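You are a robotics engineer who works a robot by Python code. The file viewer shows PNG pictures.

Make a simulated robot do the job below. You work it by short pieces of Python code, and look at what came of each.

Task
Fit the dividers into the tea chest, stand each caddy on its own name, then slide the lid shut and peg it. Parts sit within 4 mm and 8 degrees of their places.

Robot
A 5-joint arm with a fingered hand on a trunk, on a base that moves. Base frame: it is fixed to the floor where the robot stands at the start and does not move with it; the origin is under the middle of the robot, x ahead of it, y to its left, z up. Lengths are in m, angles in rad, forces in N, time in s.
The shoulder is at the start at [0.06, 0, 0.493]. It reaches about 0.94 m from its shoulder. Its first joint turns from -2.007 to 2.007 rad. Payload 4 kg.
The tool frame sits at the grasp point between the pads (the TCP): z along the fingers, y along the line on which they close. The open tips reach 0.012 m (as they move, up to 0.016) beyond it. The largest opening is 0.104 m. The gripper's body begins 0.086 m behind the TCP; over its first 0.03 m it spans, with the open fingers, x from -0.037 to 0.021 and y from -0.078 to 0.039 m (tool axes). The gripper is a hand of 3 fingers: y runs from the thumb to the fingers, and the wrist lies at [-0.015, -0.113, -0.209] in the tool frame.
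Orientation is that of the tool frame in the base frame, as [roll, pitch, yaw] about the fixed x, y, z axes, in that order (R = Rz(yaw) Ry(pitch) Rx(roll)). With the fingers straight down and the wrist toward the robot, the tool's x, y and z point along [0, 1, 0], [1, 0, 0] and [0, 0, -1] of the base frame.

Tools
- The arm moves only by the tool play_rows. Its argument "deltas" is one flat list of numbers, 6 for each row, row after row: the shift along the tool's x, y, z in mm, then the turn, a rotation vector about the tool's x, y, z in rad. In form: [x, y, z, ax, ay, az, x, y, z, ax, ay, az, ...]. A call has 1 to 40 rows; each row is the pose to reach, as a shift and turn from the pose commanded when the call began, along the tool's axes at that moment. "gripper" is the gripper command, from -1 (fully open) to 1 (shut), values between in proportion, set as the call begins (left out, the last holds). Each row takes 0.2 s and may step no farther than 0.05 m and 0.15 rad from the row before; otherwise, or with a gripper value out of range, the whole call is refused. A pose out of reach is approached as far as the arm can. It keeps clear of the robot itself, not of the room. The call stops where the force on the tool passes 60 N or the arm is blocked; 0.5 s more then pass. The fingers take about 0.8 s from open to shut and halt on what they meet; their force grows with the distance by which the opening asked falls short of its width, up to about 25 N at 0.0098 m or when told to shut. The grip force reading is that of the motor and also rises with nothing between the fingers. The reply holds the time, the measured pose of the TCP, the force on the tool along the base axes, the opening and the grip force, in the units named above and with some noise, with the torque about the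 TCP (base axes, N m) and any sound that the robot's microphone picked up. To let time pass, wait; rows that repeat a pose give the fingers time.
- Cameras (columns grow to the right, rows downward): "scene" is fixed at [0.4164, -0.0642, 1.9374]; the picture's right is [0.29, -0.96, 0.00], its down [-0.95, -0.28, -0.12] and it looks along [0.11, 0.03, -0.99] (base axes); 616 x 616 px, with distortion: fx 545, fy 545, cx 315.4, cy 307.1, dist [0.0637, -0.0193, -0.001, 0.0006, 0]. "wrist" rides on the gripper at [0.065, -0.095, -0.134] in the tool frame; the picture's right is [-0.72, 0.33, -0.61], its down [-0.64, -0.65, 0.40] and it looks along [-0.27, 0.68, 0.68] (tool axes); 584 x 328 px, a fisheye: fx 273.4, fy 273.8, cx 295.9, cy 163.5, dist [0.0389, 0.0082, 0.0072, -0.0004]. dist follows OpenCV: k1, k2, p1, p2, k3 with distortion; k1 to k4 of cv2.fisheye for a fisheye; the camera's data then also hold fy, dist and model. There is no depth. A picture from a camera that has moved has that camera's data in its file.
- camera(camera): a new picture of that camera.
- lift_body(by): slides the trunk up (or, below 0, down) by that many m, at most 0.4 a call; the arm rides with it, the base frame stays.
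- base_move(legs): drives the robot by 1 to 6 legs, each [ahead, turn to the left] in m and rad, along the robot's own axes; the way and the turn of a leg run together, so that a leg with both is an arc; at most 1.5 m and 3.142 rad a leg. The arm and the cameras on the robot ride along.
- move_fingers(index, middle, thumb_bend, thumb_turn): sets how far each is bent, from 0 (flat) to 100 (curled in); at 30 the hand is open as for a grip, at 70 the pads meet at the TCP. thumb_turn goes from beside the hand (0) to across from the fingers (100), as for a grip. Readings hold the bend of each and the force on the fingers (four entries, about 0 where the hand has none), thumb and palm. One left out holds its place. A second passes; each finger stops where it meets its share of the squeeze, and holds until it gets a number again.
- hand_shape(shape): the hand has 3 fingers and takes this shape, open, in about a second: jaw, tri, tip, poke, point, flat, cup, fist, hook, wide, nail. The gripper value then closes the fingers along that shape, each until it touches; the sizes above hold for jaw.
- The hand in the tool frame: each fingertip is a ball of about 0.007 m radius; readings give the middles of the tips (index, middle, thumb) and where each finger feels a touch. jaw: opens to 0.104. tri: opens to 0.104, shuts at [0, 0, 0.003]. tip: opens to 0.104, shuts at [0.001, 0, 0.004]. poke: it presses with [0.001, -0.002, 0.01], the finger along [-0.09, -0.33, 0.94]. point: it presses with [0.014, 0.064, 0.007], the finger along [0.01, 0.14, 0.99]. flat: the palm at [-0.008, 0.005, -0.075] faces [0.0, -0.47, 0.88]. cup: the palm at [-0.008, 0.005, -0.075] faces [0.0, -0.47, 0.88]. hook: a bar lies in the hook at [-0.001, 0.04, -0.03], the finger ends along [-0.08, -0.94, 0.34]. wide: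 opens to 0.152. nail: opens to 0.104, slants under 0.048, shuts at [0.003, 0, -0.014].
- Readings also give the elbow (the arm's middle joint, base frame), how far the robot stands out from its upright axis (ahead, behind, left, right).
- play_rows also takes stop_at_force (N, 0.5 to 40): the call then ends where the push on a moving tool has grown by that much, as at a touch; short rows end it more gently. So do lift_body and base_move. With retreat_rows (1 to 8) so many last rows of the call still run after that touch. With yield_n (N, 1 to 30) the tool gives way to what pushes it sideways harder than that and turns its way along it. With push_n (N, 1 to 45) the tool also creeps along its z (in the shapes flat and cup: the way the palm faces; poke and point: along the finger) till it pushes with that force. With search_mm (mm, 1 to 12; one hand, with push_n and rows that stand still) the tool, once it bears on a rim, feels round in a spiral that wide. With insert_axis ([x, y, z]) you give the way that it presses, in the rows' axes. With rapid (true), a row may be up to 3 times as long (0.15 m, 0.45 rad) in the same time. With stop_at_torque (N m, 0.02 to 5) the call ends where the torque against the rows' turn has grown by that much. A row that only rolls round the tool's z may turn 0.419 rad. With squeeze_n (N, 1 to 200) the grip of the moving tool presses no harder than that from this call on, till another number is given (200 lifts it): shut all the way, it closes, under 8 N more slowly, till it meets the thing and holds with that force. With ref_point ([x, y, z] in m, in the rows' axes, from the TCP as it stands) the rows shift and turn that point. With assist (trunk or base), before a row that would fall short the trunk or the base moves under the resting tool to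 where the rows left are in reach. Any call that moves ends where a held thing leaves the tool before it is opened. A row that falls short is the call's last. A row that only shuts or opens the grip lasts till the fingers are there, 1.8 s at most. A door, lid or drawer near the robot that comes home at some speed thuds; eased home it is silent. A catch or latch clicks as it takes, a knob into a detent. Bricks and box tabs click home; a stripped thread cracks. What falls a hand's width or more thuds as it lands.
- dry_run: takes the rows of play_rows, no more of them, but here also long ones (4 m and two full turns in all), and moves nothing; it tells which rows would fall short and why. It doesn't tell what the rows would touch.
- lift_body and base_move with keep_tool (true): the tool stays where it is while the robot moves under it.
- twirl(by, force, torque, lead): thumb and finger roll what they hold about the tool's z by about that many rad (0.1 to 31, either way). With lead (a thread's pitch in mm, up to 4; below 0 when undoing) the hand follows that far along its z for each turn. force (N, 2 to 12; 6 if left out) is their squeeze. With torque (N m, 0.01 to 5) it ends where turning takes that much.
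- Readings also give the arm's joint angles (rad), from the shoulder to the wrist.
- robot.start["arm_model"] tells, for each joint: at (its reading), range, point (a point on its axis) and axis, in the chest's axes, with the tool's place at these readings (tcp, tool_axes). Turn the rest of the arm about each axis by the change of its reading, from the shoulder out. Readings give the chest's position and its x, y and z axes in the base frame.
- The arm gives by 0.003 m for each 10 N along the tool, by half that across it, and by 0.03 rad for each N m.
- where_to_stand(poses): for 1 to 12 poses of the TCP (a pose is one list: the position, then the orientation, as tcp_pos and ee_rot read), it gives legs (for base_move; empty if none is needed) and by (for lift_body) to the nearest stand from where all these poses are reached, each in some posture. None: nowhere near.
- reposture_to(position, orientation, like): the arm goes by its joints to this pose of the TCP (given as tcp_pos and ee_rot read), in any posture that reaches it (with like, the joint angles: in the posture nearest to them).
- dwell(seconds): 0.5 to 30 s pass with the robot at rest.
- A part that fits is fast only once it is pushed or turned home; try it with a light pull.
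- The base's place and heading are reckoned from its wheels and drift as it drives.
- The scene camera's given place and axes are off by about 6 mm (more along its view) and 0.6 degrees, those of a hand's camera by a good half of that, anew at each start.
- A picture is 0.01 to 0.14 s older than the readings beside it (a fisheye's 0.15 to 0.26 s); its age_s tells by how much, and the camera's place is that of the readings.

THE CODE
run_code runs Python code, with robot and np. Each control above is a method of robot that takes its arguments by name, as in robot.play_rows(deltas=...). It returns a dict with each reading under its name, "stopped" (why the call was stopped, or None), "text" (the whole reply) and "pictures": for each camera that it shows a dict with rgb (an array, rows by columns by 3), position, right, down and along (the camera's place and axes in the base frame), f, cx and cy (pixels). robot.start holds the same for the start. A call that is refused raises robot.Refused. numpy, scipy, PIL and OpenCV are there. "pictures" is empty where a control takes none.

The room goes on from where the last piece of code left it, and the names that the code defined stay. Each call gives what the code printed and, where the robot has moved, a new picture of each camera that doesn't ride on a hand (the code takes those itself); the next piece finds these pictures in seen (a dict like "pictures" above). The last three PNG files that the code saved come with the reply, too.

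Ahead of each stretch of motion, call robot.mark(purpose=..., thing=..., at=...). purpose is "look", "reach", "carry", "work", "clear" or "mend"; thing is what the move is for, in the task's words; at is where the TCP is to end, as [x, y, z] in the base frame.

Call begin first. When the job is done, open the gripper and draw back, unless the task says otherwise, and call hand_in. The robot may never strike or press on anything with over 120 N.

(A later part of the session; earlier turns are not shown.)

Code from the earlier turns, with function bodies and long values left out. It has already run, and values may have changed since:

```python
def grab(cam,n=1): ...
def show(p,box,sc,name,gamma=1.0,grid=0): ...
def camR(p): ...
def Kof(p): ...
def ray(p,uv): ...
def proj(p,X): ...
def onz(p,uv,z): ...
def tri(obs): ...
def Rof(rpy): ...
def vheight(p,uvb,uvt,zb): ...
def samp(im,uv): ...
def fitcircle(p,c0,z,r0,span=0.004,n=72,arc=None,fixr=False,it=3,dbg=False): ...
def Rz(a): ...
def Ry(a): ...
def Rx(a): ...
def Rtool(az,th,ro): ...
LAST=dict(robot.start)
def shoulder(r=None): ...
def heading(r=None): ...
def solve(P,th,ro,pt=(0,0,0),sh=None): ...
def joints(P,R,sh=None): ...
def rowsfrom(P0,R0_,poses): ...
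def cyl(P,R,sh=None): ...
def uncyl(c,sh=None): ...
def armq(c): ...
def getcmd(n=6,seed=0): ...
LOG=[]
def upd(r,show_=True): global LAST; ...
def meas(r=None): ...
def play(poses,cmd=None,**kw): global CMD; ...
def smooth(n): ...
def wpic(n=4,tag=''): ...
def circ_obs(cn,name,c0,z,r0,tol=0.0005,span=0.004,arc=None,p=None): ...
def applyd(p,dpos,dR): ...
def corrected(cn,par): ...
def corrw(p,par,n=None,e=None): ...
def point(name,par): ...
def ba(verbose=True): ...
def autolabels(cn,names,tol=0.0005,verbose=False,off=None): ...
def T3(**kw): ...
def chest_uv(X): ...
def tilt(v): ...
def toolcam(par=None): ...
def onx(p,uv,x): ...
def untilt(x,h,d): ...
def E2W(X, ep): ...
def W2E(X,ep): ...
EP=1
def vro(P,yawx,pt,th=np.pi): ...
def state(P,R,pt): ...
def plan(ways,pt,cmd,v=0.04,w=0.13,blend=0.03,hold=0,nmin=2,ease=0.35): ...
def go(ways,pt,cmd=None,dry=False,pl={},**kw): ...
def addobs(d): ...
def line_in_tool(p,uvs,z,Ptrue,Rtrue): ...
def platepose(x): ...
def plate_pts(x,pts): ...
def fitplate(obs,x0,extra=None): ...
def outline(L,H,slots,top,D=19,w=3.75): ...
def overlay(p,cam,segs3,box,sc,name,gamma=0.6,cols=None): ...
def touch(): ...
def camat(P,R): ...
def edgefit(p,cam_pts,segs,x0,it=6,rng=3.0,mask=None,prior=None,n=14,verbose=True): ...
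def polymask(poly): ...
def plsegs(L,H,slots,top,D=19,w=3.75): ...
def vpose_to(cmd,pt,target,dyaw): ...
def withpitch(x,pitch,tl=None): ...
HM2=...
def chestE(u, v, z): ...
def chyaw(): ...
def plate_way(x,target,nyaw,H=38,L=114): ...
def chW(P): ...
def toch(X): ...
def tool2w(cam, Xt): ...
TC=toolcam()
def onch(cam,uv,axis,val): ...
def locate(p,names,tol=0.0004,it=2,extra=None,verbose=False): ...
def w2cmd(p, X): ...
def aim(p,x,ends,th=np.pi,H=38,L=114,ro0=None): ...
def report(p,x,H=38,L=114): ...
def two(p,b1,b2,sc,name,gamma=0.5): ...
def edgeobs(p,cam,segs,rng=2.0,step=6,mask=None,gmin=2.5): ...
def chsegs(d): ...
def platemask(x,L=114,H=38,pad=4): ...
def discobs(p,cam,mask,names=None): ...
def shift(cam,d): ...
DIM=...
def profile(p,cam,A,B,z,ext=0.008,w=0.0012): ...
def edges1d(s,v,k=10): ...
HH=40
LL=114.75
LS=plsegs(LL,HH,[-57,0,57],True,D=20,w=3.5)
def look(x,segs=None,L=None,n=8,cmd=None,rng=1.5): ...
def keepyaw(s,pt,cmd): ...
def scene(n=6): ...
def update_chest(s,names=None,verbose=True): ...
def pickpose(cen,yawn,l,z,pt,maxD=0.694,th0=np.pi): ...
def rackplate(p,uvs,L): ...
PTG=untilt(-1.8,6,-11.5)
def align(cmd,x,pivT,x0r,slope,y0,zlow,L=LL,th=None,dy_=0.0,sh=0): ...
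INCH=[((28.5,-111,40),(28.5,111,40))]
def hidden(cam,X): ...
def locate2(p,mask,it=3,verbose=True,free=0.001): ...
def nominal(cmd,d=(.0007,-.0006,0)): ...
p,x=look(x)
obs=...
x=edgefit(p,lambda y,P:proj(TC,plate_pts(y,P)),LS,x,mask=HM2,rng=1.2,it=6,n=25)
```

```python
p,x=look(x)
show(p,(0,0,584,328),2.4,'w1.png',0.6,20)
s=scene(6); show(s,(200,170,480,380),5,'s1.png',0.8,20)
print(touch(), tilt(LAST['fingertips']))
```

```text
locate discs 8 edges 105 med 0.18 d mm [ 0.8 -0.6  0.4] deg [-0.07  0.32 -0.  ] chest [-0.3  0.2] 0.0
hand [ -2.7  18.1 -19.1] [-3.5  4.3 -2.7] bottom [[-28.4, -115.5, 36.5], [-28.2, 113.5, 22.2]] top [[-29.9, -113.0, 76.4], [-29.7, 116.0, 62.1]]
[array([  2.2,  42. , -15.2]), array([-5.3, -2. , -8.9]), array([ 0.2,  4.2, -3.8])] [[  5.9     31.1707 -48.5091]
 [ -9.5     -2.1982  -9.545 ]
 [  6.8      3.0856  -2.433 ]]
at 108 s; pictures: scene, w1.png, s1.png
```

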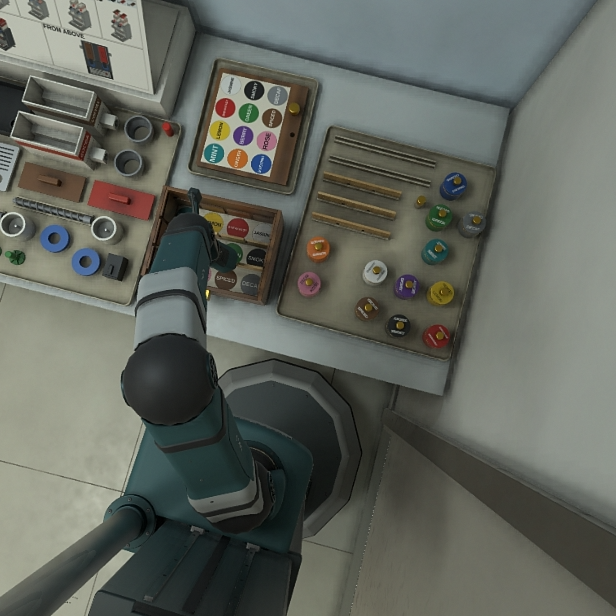

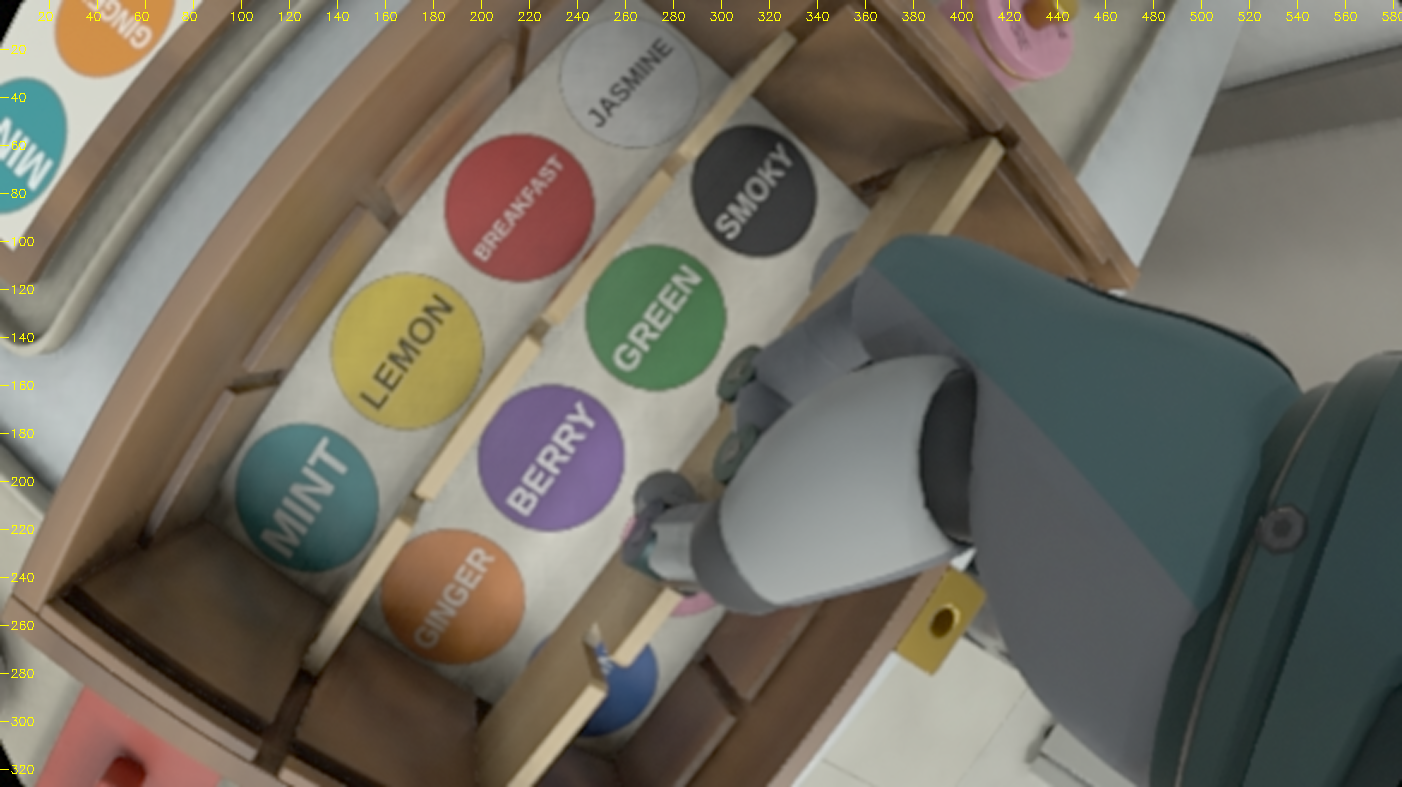

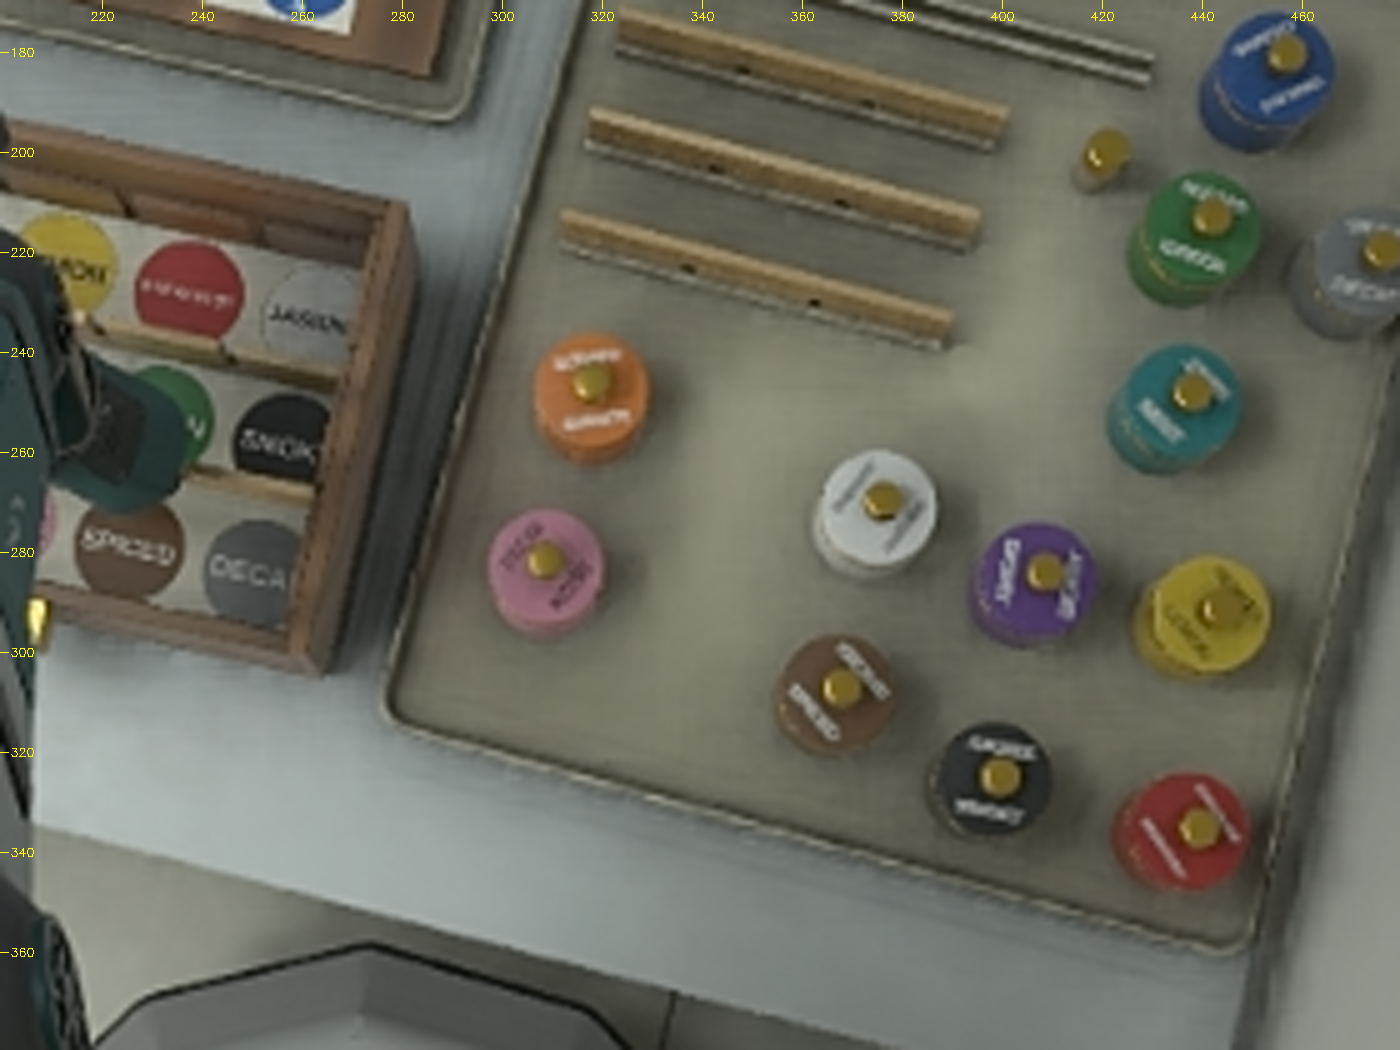

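```python
robot.mark(purpose='clear',thing='long divider',at=LAST['tcp_pos'])
r=upd(robot.move_fingers(middle=70,thumb_bend=72,thumb_turn=86)); print(r['text'][-300:])
p=wpic(4); p['cmd']=getcmd()[:2]
show(p,(0,0,584,328),2.4,'w1.png',0.6,20)
print(touch(), tilt(LAST['fingertips']))
```

```text
stop: None | t 109.1 tcp [0.571, 0.2283, 0.8193] [-2.511, 0.033, 0.022] F [1.7, -0.1, -0.5] T [0.06, 0.06, 0.07] w 0.045 gf 1.0
   bend [100.0, 70.0, 73.0, 93.0] ff [1.6, 0.4, 0.0, 0.1, 0.0, 0.0] tips [[0.0045, -0.0041, -0.0591], [-0.0105, 0.0051, 0.0043], [0.0168, -0.0046, 0.0]] q [-0.485, 0.475, 0.0, 2.061, 0.0, 0.644, 2.035] chest [0.1324, 0.0008, 1.0408]
    {'mean force': [1.88, 0.36, 0.06], 'touch': [[0.003, 0.022, -0.0377], [-0.0028, 0.0339, -0.0541], None]}
44, 2.035]
elbow: [0.3586, 0.0888, 1.3276]
trunk travel left (down, up): [-0.555, 0.435]
robot x, y, heading: [0.1301, 0.0016, 0.001]
stands out: [0.528, 0.286, 0.326, 0.326]
chest position: [0.1324, 0.0008, 1.0408]
chest axes: [[1.0, 0.0002, -0.0002], [-0.0002, 1.0, -0.0001], [0.0002, 0.0001, 1.0]]
[array([  3. ,  40.3, -16.9]), array([ -2.8,  59.6, -22.8]), None] [[  4.5     32.2933 -49.6665]
 [-10.5      1.4852   6.5034]
 [ 16.8     -3.6737  -2.7684]]
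at 109 s; pictures: scene, w1.png
```

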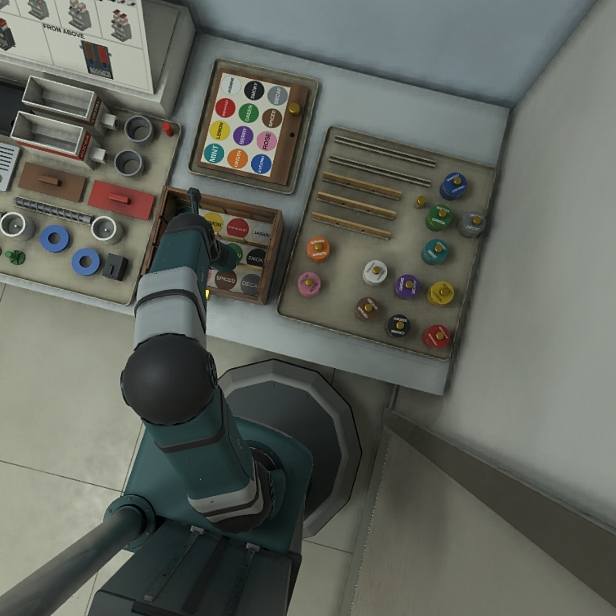

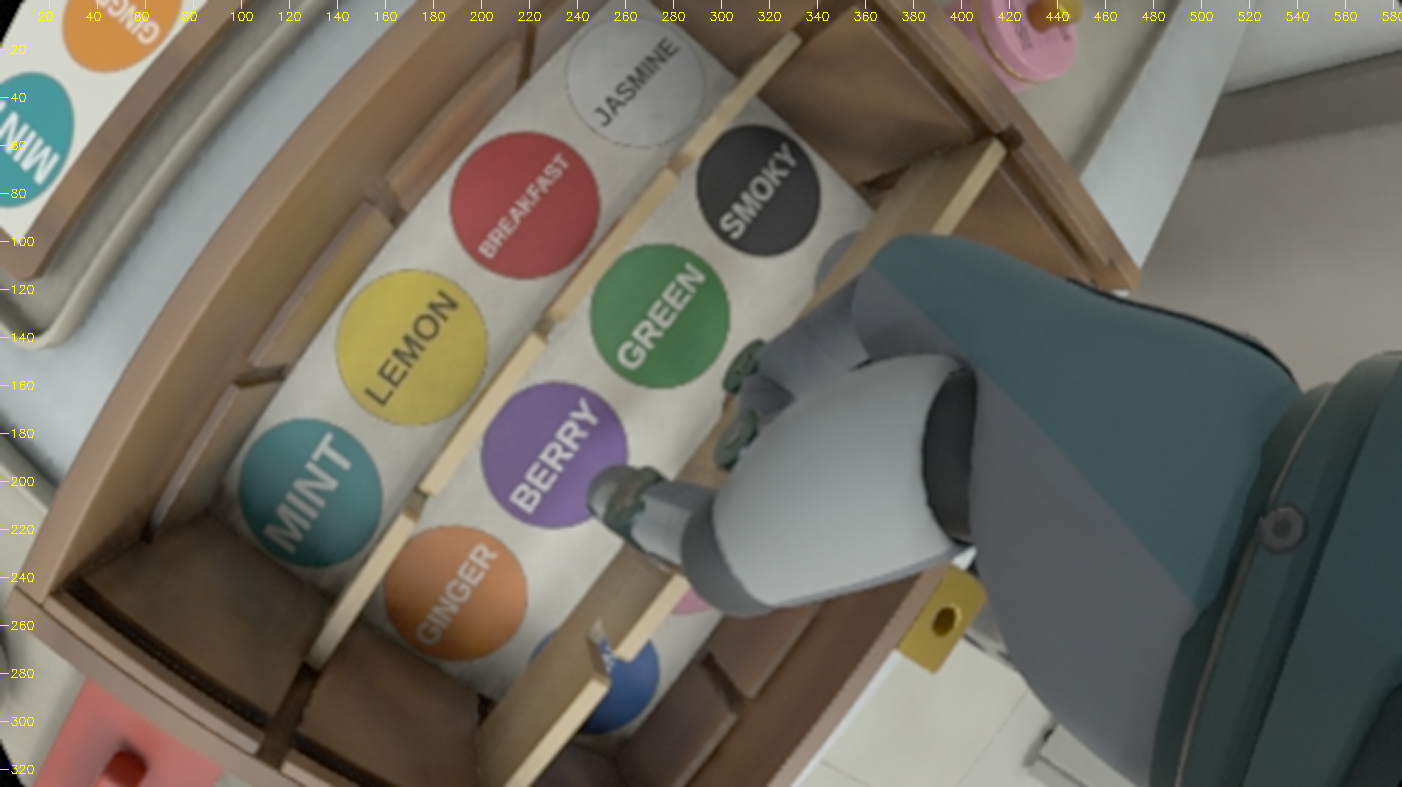

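```python
cmd=p['cmd']; s0=state(*cmd,PTG); s1=s0+[0.0012,0,-0.004,0,0]; s2=s0+[0.0012,0,-0.016,0,0]
s1=keepyaw(s1,PTG,cmd); s2=keepyaw(s2,PTG,cmd)
robot.mark(purpose='work',thing='long divider',at=[float(v) for v in solve(s2[:3],s2[3],s2[4],PTG)[0]])
r=go([s1,s2],PTG,cmd=cmd,pl=dict(v=0.004,blend=0.002,hold=2),stop_at_force=10)
p=wpic(4); p['cmd']=getcmd()[:2]
show(p,(0,0,584,328),2.4,'w1.png',0.6,20)
print(touch())
```

```text
stop: None | t 111.2 tcp [0.572, 0.229, 0.8028] [-2.511, 0.031, 0.02] F [0.2, -0.9, 0.4] T [-0.06, 0.0, -0.01] w 0.0456 gf 0.0
   bend [100.0, 70.0, 72.0, 92.0] ff [0.0, 0.1, 0.0, 0.0, 0.0, 0.0] tips [[0.0059, -0.0048, -0.0573], [-0.0123, 0.0063, 0.0045], [0.0169, -0.0041, 0.0007]] q [-0.485, 0.515, 0.0, 2.059, 0.0, 0.604, 2.037] chest [0.1322, 0.0009, 1.0408]
    {'mean force': [-0.23, -0.19, -0.01], "joints allow a turn about the tool's z of": [0.0, 0.0]}
[]
at 111 s; pictures: scene, w1.png
```

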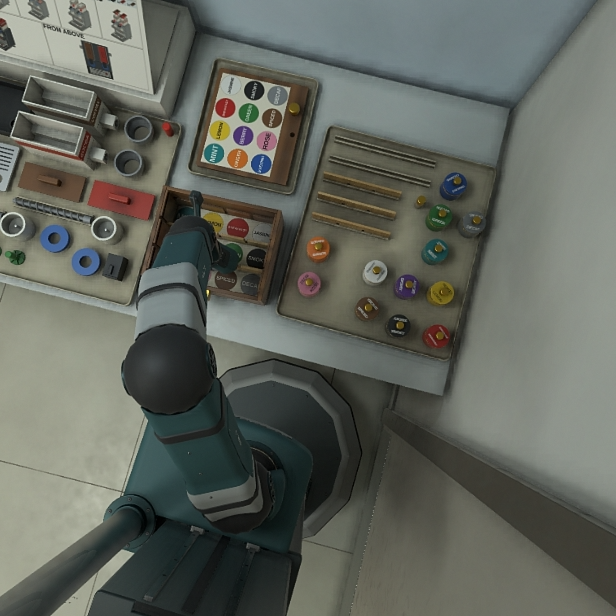

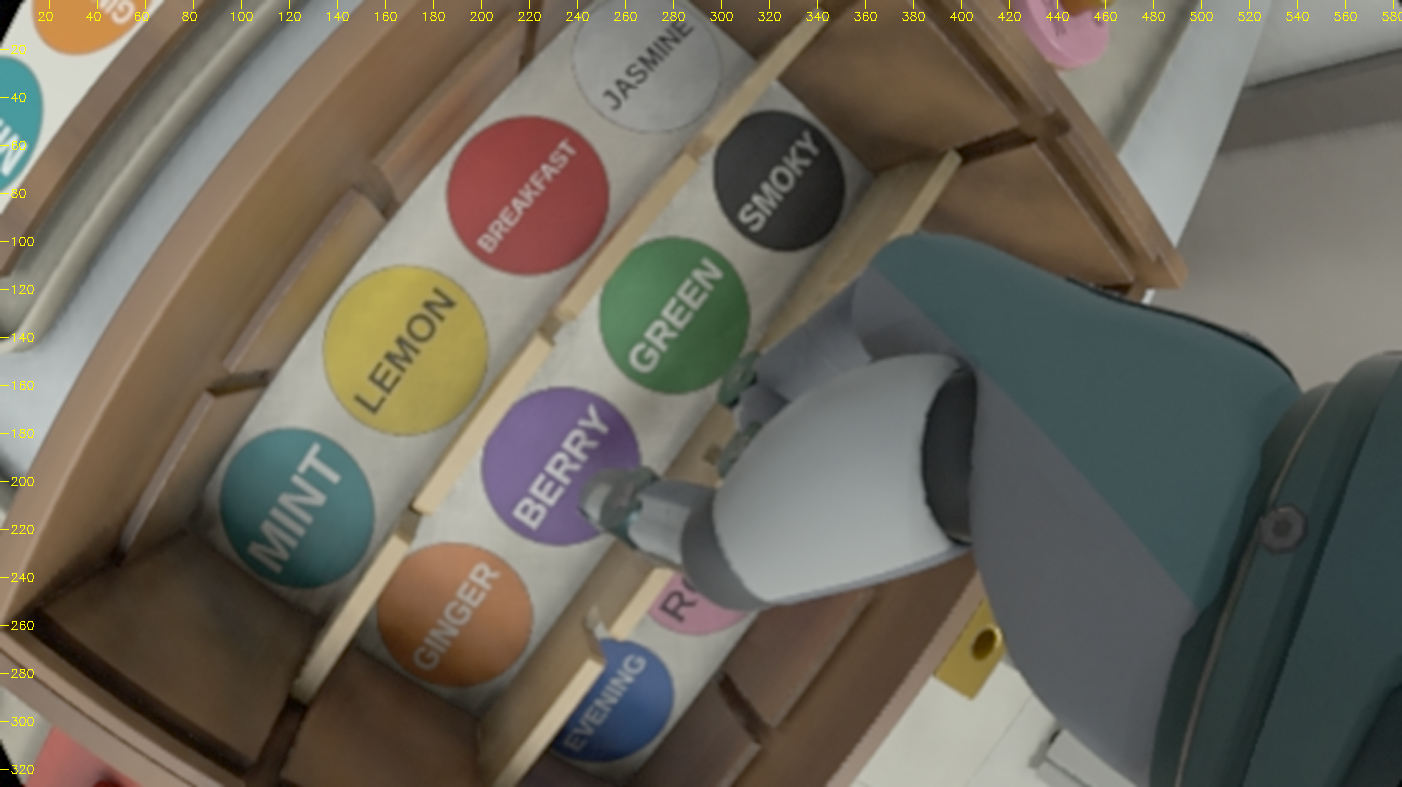

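```python
print(INCH, DIM)
INCH.append(((-28.5,-115),(-28.5,115)))
cam=locate2(p,HM2)
def chplate(y,P):  # y: u,v,z(top),yaw,tilt,pitch
    R=Rz(y[3])@Ry(y[4])@Rx(y[5]); P=np.array(P,float)*[1,1,-1]
    return chW(np.array(y[:3])+P@R.T)
res=[]
for u0 in (28.5,-28.5):
    segs=[s_ for s_ in plsegs(LL,HH,[-57,0,57],True) ]
    y=edgefit(p,lambda y,P:proj(cam,chplate(y,P)),segs,[u0,0,40,0,0,0],mask=HM2,rng=1.5,n=25,prior=lambda y:np.r_[y[4]/0.02,y[1]/1.0])
    print(np.round(y[:3],2),np.round(np.degrees(y[3:]),2)); res.append(y)
S=[(chplate([u0,0,40,0,0,0],[a])[0],chplate([u0,0,40,0,0,0],[b])[0]) for u0 in (28.5,-28.5) for a,b in plsegs(LL,HH,[-57,0,57],True)]
overlay(p,cam,S,(100,0,440,328),4,'w1.png')
```

```text
[((28.5, -111, 40), (28.5, 111, 40))] {'zr': 81.8, 'ub': 95, 'ubi': np.float64(87.0), 'vo': 123.5, 'vl': 111.5, 'gc': 28.5, 'gw': 3.25, 'du': 0, 'dv': 0, 'zf': 69.5, 'uf': 95, 'ufi': np.float64(87.0)}
locate discs 5 edges 90 med 0.28 d mm [-0.2  0.5 -1.2] deg [-0.01  0.14  0.07] chest [ 0.1 -0.2] -0.13
edgefit n 334 / 343 med 0.11
[29.04  0.18 41.11] [0.04 2.79 0.85]
edgefit n 166 / 343 med 0.12
[-28.7   -0.24  39.27] [-0.09  0.51  0.32]
at 111 s; pictures: w1.png
```

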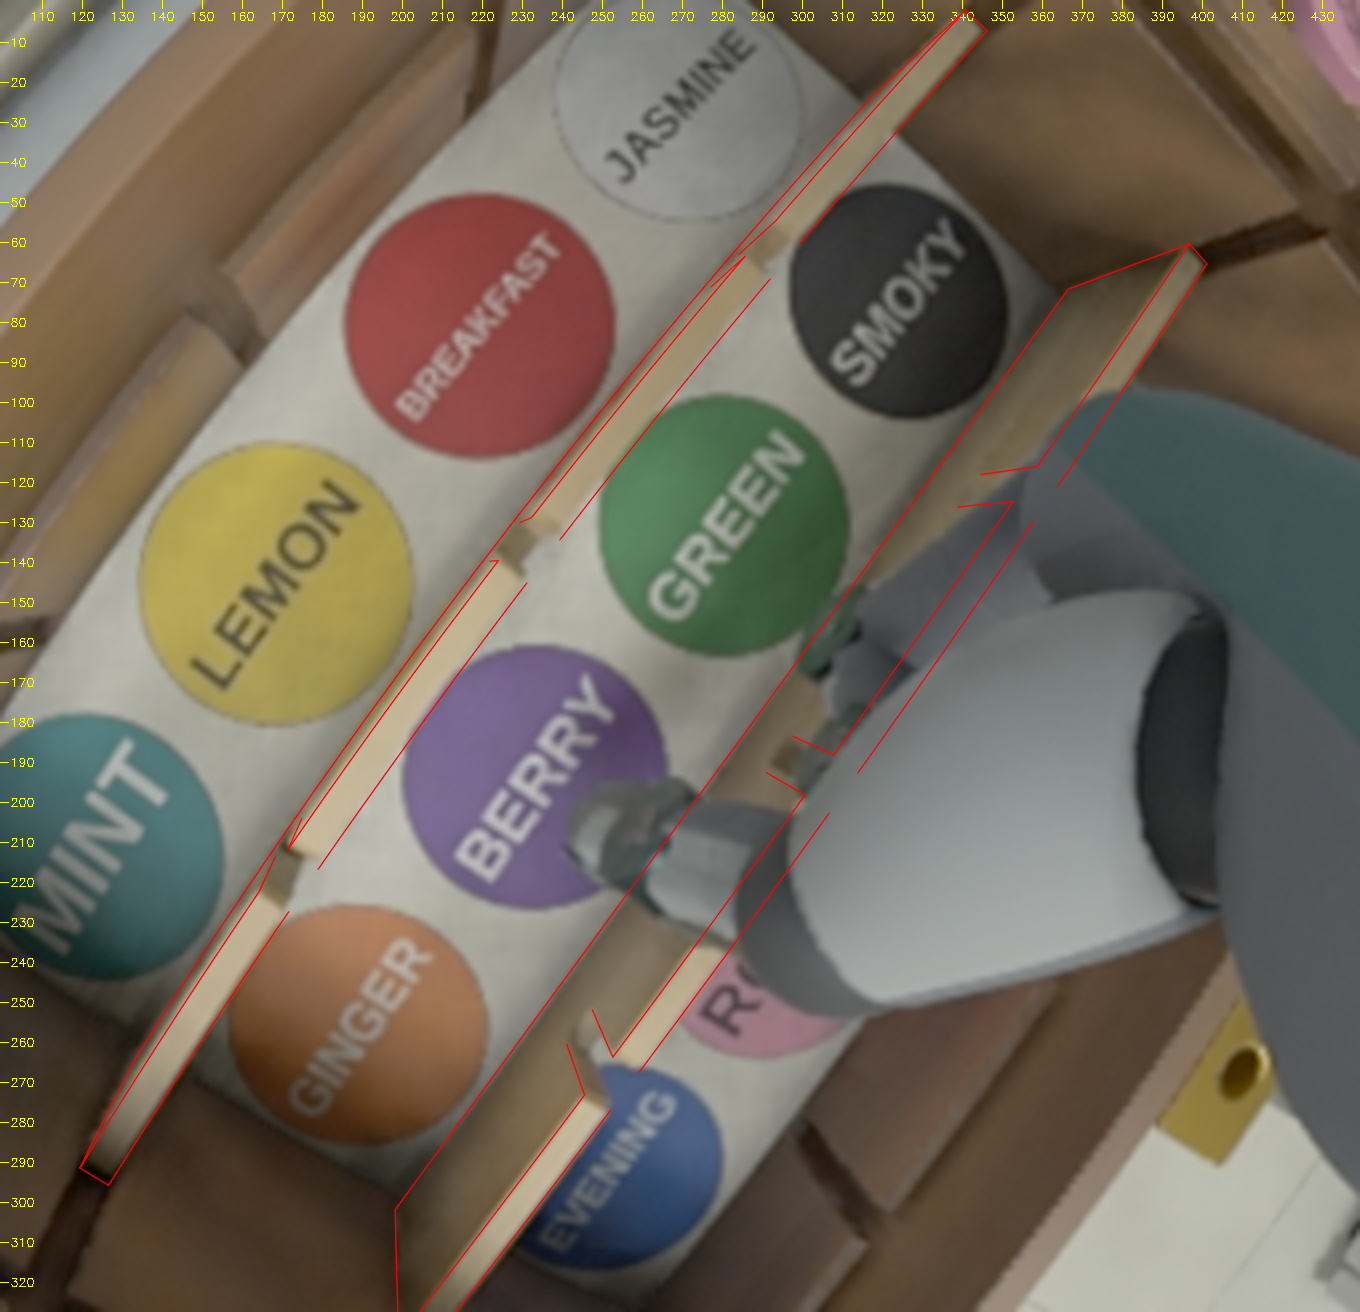

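```python
INCH[-1]=((-28.5,111,40),(-28.5,-111,40))
LSH=86.25; SS=plsegs(LSH,HH,[-28.5,28.5],False,D=20)
PS=untilt(-2,20,-17.5)
SH={3:np.array([0.7345,-0.0475,0.8025]),2:np.array([0.781,-0.0468,0.8025]),1:np.array([0.827,-0.0463,0.8025])}
cmd=p['cmd']; s0=state(*cmd,PS)
a=keepyaw(s0+[0,0,0.095,0,0],PS,cmd)
g,_,_=pickpose(W2E(SH[3],EP),np.radians(1.8-1.5),0,0.8025+0.036,PS)
b=g.copy(); b[2]=a[2]-0.01
robot.mark(purpose='reach',thing='short divider',at=[float(v) for v in solve(g[:3],g[3],g[4],PS)[0]])
print(s0,a,g)
r=go([a,b,g],PS,cmd=cmd,pl=dict(v=0.04,blend=[0.03,0.05],hold=1))
r=upd(robot.move_fingers(middle=75,thumb_bend=76,thumb_turn=86))
p=wpic(8); p['cmd']=getcmd()[:2]
cam=camat(*p['cmd'])
def wplate(y,P):  # y: x,y,z(top centre, mm), yaw, tilt, pitch ; plate axes n,l,d (d down)
    R=Rz(y[3])@Ry(y[4])@Rx(y[5]); P=np.array(P,float).reshape(-1,3)*[1,-1,-1]
    return (np.array(y[:3])+P@R.T)/1000
y0=np.r_[W2E(SH[3],EP)*1000,np.radians(1.8),0,0]
overlay(p,cam,[(wplate(y0,a)[0],wplate(y0,b)[0]) for a,b in SS],(100,0,480,328),4,'w1.png')
```

```text
[0.5714 0.2093 0.8222 3.1767 2.0397] [0.5714 0.2093 0.9172 3.1767 2.0396] [ 0.7344 -0.0485  0.8385  3.1416  1.4439]
stop: None | t 115.2 tcp [0.7359, -0.0296, 0.8193] [-2.497, 0.002, 0.0] F [0.8, -0.3, -0.4] T [0.0, 0.0, 0.0] w 0.0456 gf 0.1
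   bend [100.0, 70.0, 72.0, 92.0] ff [0.1, 0.0, 0.0, 0.0, 0.0, 0.1] tips [[0.0059, -0.0048, -0.0573], [-0.011, 0.0071, 0.0027], [0.0178, -0.0055, 0.0014]] q [0.122, 0.714, 0.0, 1.62, 0.0, 0.81, 1.449] chest [0.1322, 0.0009, 1.0408]
    {"joints allow a turn about the tool's z of": [0.349, 0.0]}
stop: None | t 116.5 tcp [0.736, -0.0296, 0.8195] [-2.497, 0.002, 0.0] F [0.1, 0.1, -0.8] T [-0.01, 0.04, 0.03] w 0.0425 gf 0.1
   bend [100.0, 75.0, 82.0, 88.0] ff [0.1, 0.0, 0.1, 0.1, 0.0, 0.0] tips [[0.0059, -0.0048, -0.0573], [-0.0107, -0.0027, -0.0047], [0.0169, 0.0025, -0.0026]] q [0.122, 0.714, 0.0, 1.62, 0.0, 0.81, 1.449] chest [0.1322, 0.0008, 1.0408]
    {'mean force': [-0.25, 0.14, -0.06]}
at 116 s; pictures: scene, w1.png
```

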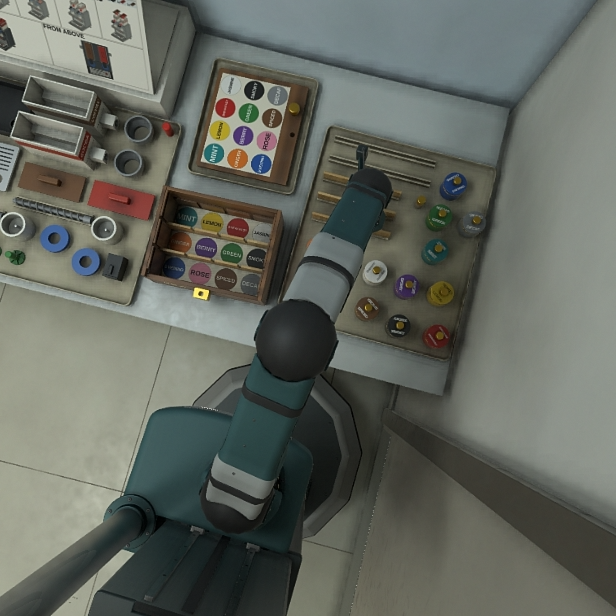

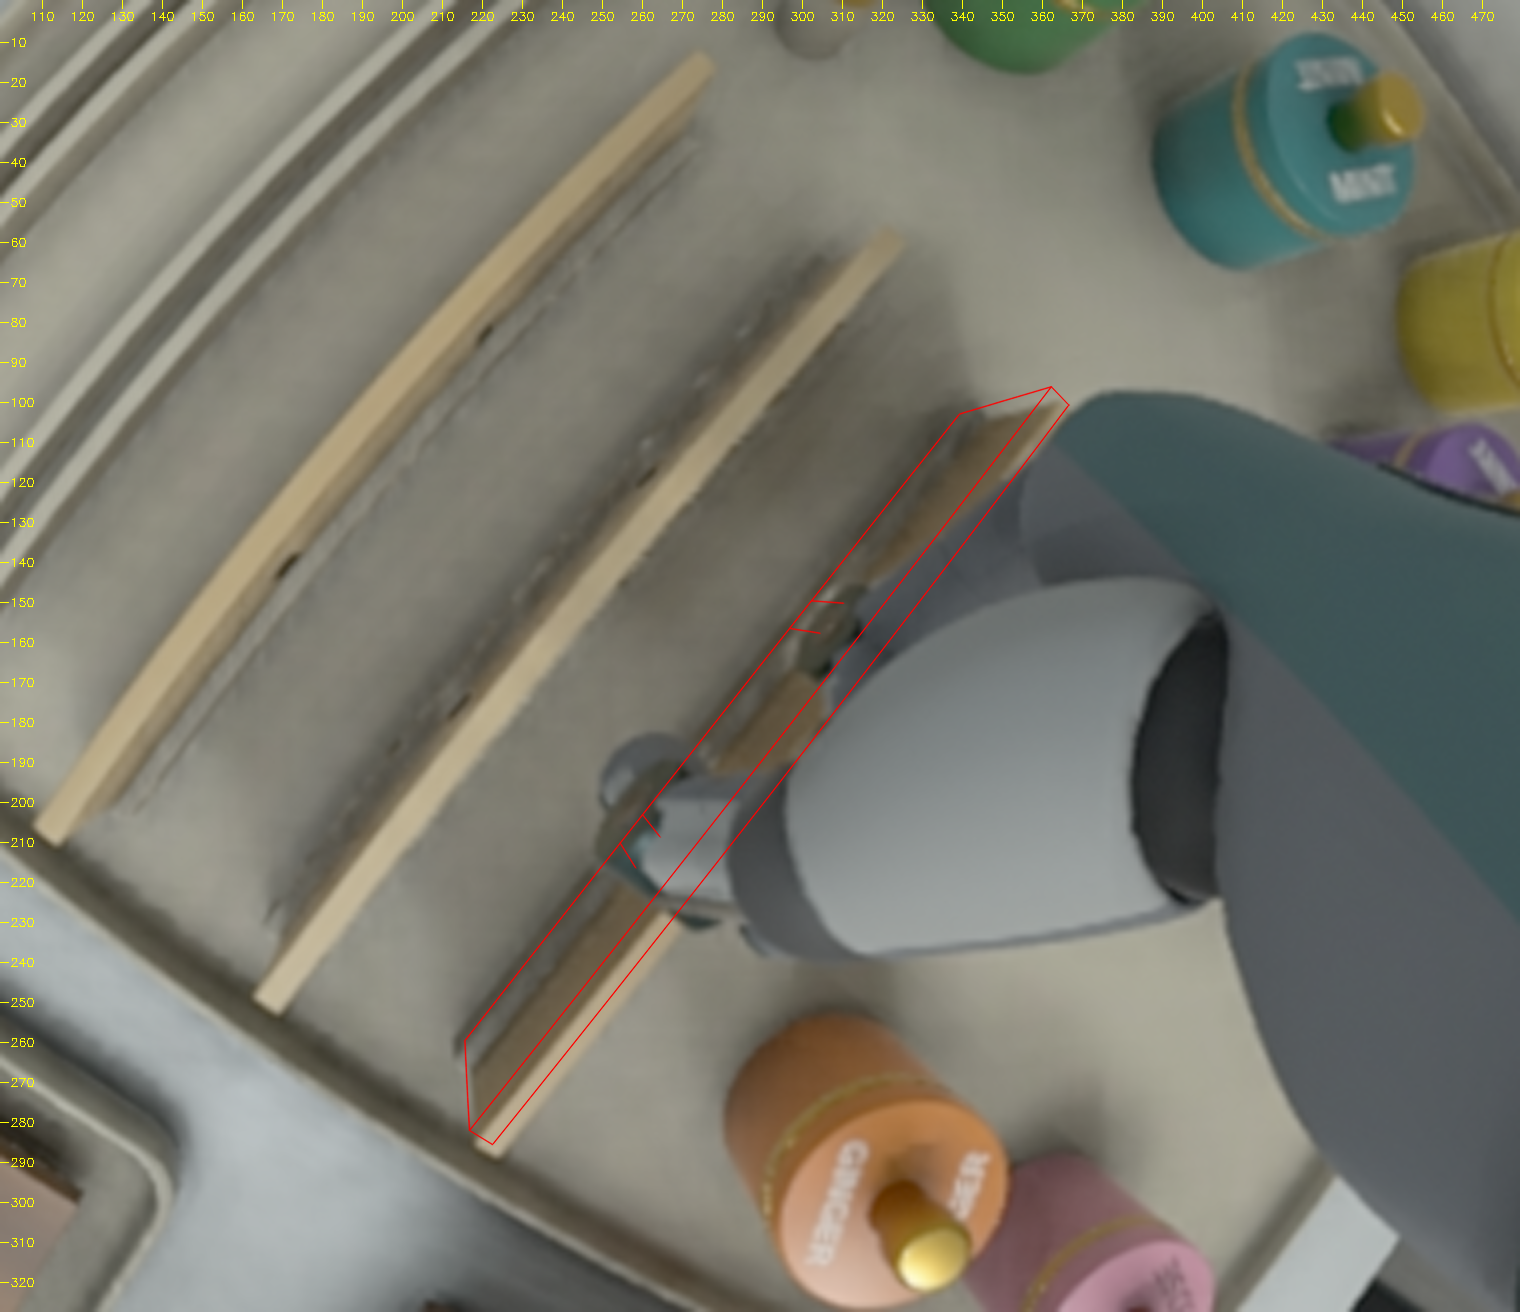

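```python
TOP=[((2.5,-LSH,0),(2.5,LSH,0)),((-2.5,-LSH,0),(-2.5,LSH,0)),((-2.5,LSH,0),(2.5,LSH,0)),((-2.5,-LSH,0),(2.5,-LSH,0))]
ends={3:[(221.3,286.6),(364.3,101.5)],2:[(166.3,250.7),(323.6,58.2)],1:[(111,208),(275.5,14.5)]}
SHY={}
for k,uv in ends.items():
    X=onz(cam,uv,0.8025); c=X.mean(0); d=X[0]-X[1]; print(k,c,np.linalg.norm(d),np.degrees(np.arctan2(-d[0],d[1])))
    y0=np.r_[c*1000,np.arctan2(-d[0],d[1])]
    y=edgefit(p,lambda y,P:proj(cam,wplate(np.r_[y,0,0],P)),TOP,y0,mask=HM2,rng=1.5,n=25)
    print('  ',np.round(y[:3],1),np.degrees(y[3])); SHY[k]=y
overlay(p,cam,[(wplate(np.r_[y,0,0],a)[0],wplate(np.r_[y,0,0],b)[0]) for y in SHY.values() for a,b in TOP],(100,0,400,328),4,'w1.png')
```

```text
3 [ 0.7325 -0.0469  0.8025] 0.17177761559641788 2.0831552972446903
edgefit n 41 / 148 med 0.04
   [729.5 -44.4 797. ] 1.5966647346481122
2 [ 0.778  -0.0463  0.8025] 0.17333791714574157 1.5441297824796538
edgefit n 148 / 148 med 0.09
   [778.1 -46.3 804.2] 1.5381873319819535
1 [ 0.8246 -0.0449  0.8025] 0.1727063765059177 1.5935859446711405
edgefit n 148 / 148 med 0.1
   [824.2 -45.  803.9] 1.5176603234667214
at 116 s; pictures: w1.png
```

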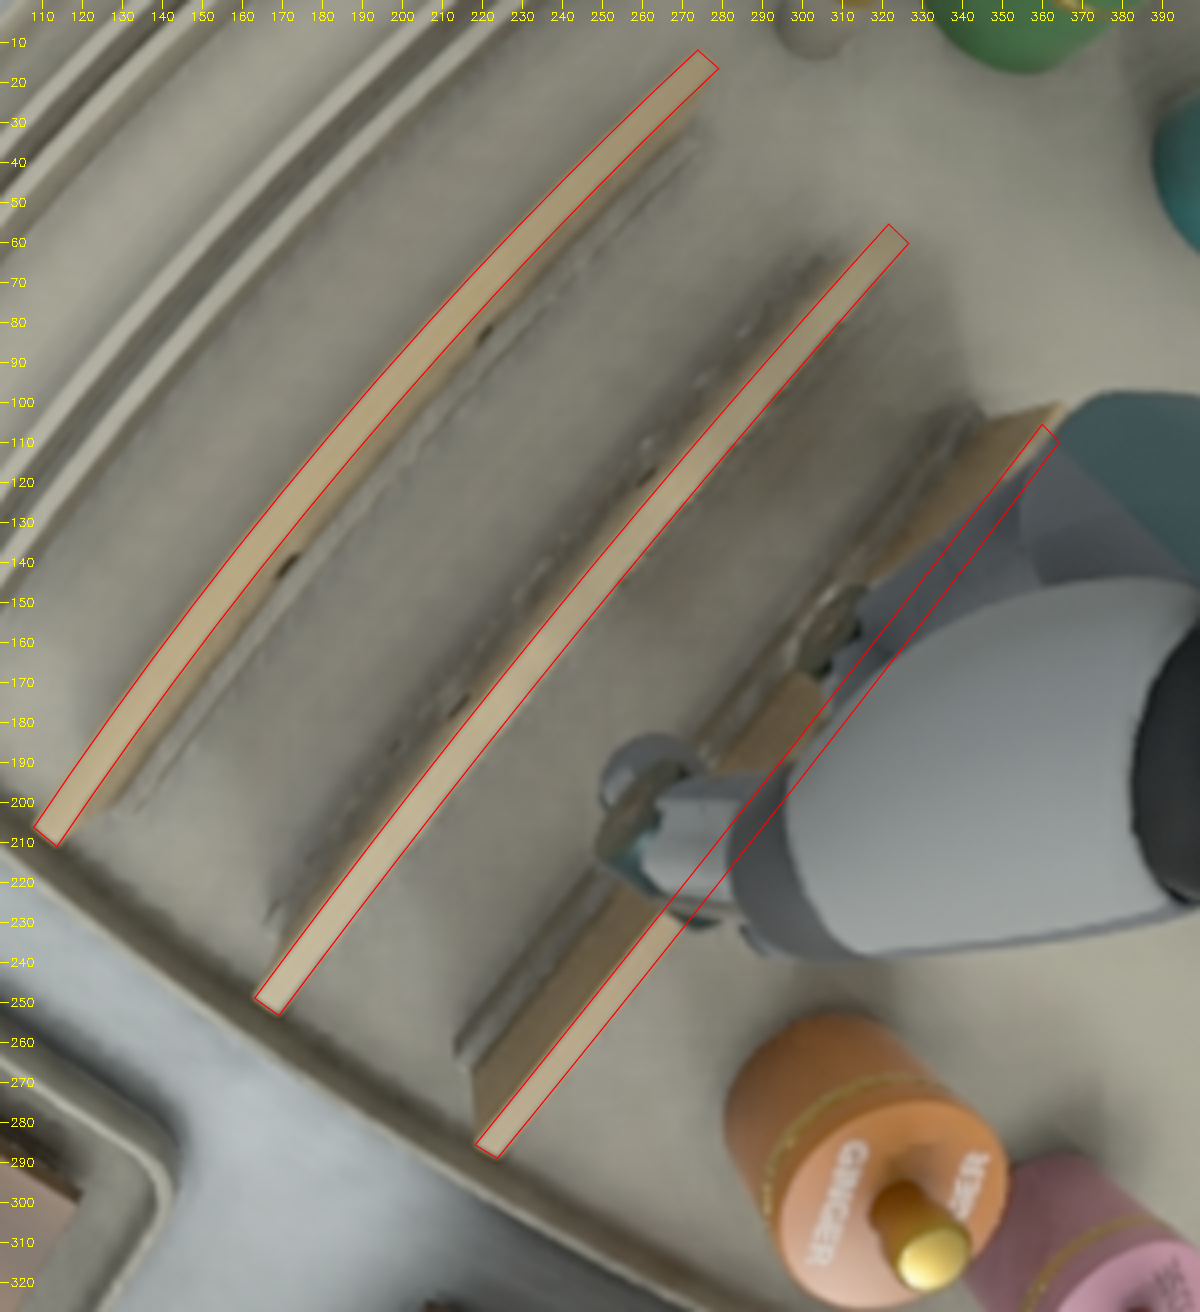

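```python
y=edgefit(p,lambda y,P:proj(cam,wplate(np.r_[y,804,np.radians(1.53),0,0],P)),TOP,[732.5,-47.3],mask=HM2,rng=1.5,n=25); print(y)
SHY[3]=np.r_[y,804,np.radians(1.53)]
g,_,_=pickpose(SHY[3][:3]/1000,np.radians(1.53-1.5),0,0.8032,PS)
a=g+[0,0,0.022,0,0]
robot.mark(purpose='reach',thing='short divider',at=[float(v) for v in solve(g[:3],g[3],g[4],PS)[0]])
r=go([a,g],PS,cmd=p['cmd'],pl=dict(v=0.008,blend=0.006,hold=1),stop_at_force=5)
print(touch())
p=wpic(4); p['cmd']=getcmd()[:2]; print(state(*p['cmd'],PS),g)
show(p,(150,40,450,328),4,'w1.png',0.6,10)
```

```text
edgefit n 39 / 148 med 0.11
[732.0698 -47.3623]
stop: None | t 118.4 tcp [0.7335, -0.0281, 0.7838] [-2.497, 0.002, 0.0] F [-0.1, -0.8, 1.2] T [-0.01, 0.04, 0.0] w 0.0395 gf 1.5
   bend [100.0, 75.0, 82.0, 88.0] ff [1.0, 1.1, 0.0, 0.0, 0.0, 0.0] tips [[0.0063, -0.0049, -0.0567], [-0.0107, -0.0027, -0.0047], [0.017, 0.006, -0.0047]] q [0.12, 0.777, 0.0, 1.628, 0.0, 0.74, 1.45] chest [0.1321, 0.0008, 1.0408]
    {'touch': [[0.0012, 0.0217, -0.0366], [-0.0045, -0.0035, -0.0047], None], "joints allow a turn about the tool's z of": [0.349, 0.0]}
[array([  1.2,  39.4, -16.2]), array([-4.5,  0. , -5.9]), None]
[ 0.732  -0.0473  0.8031  3.1415  1.4505] [ 0.7321 -0.0474  0.8032  3.1416  1.4504]
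at 118 s; pictures: scene, w1.png
```

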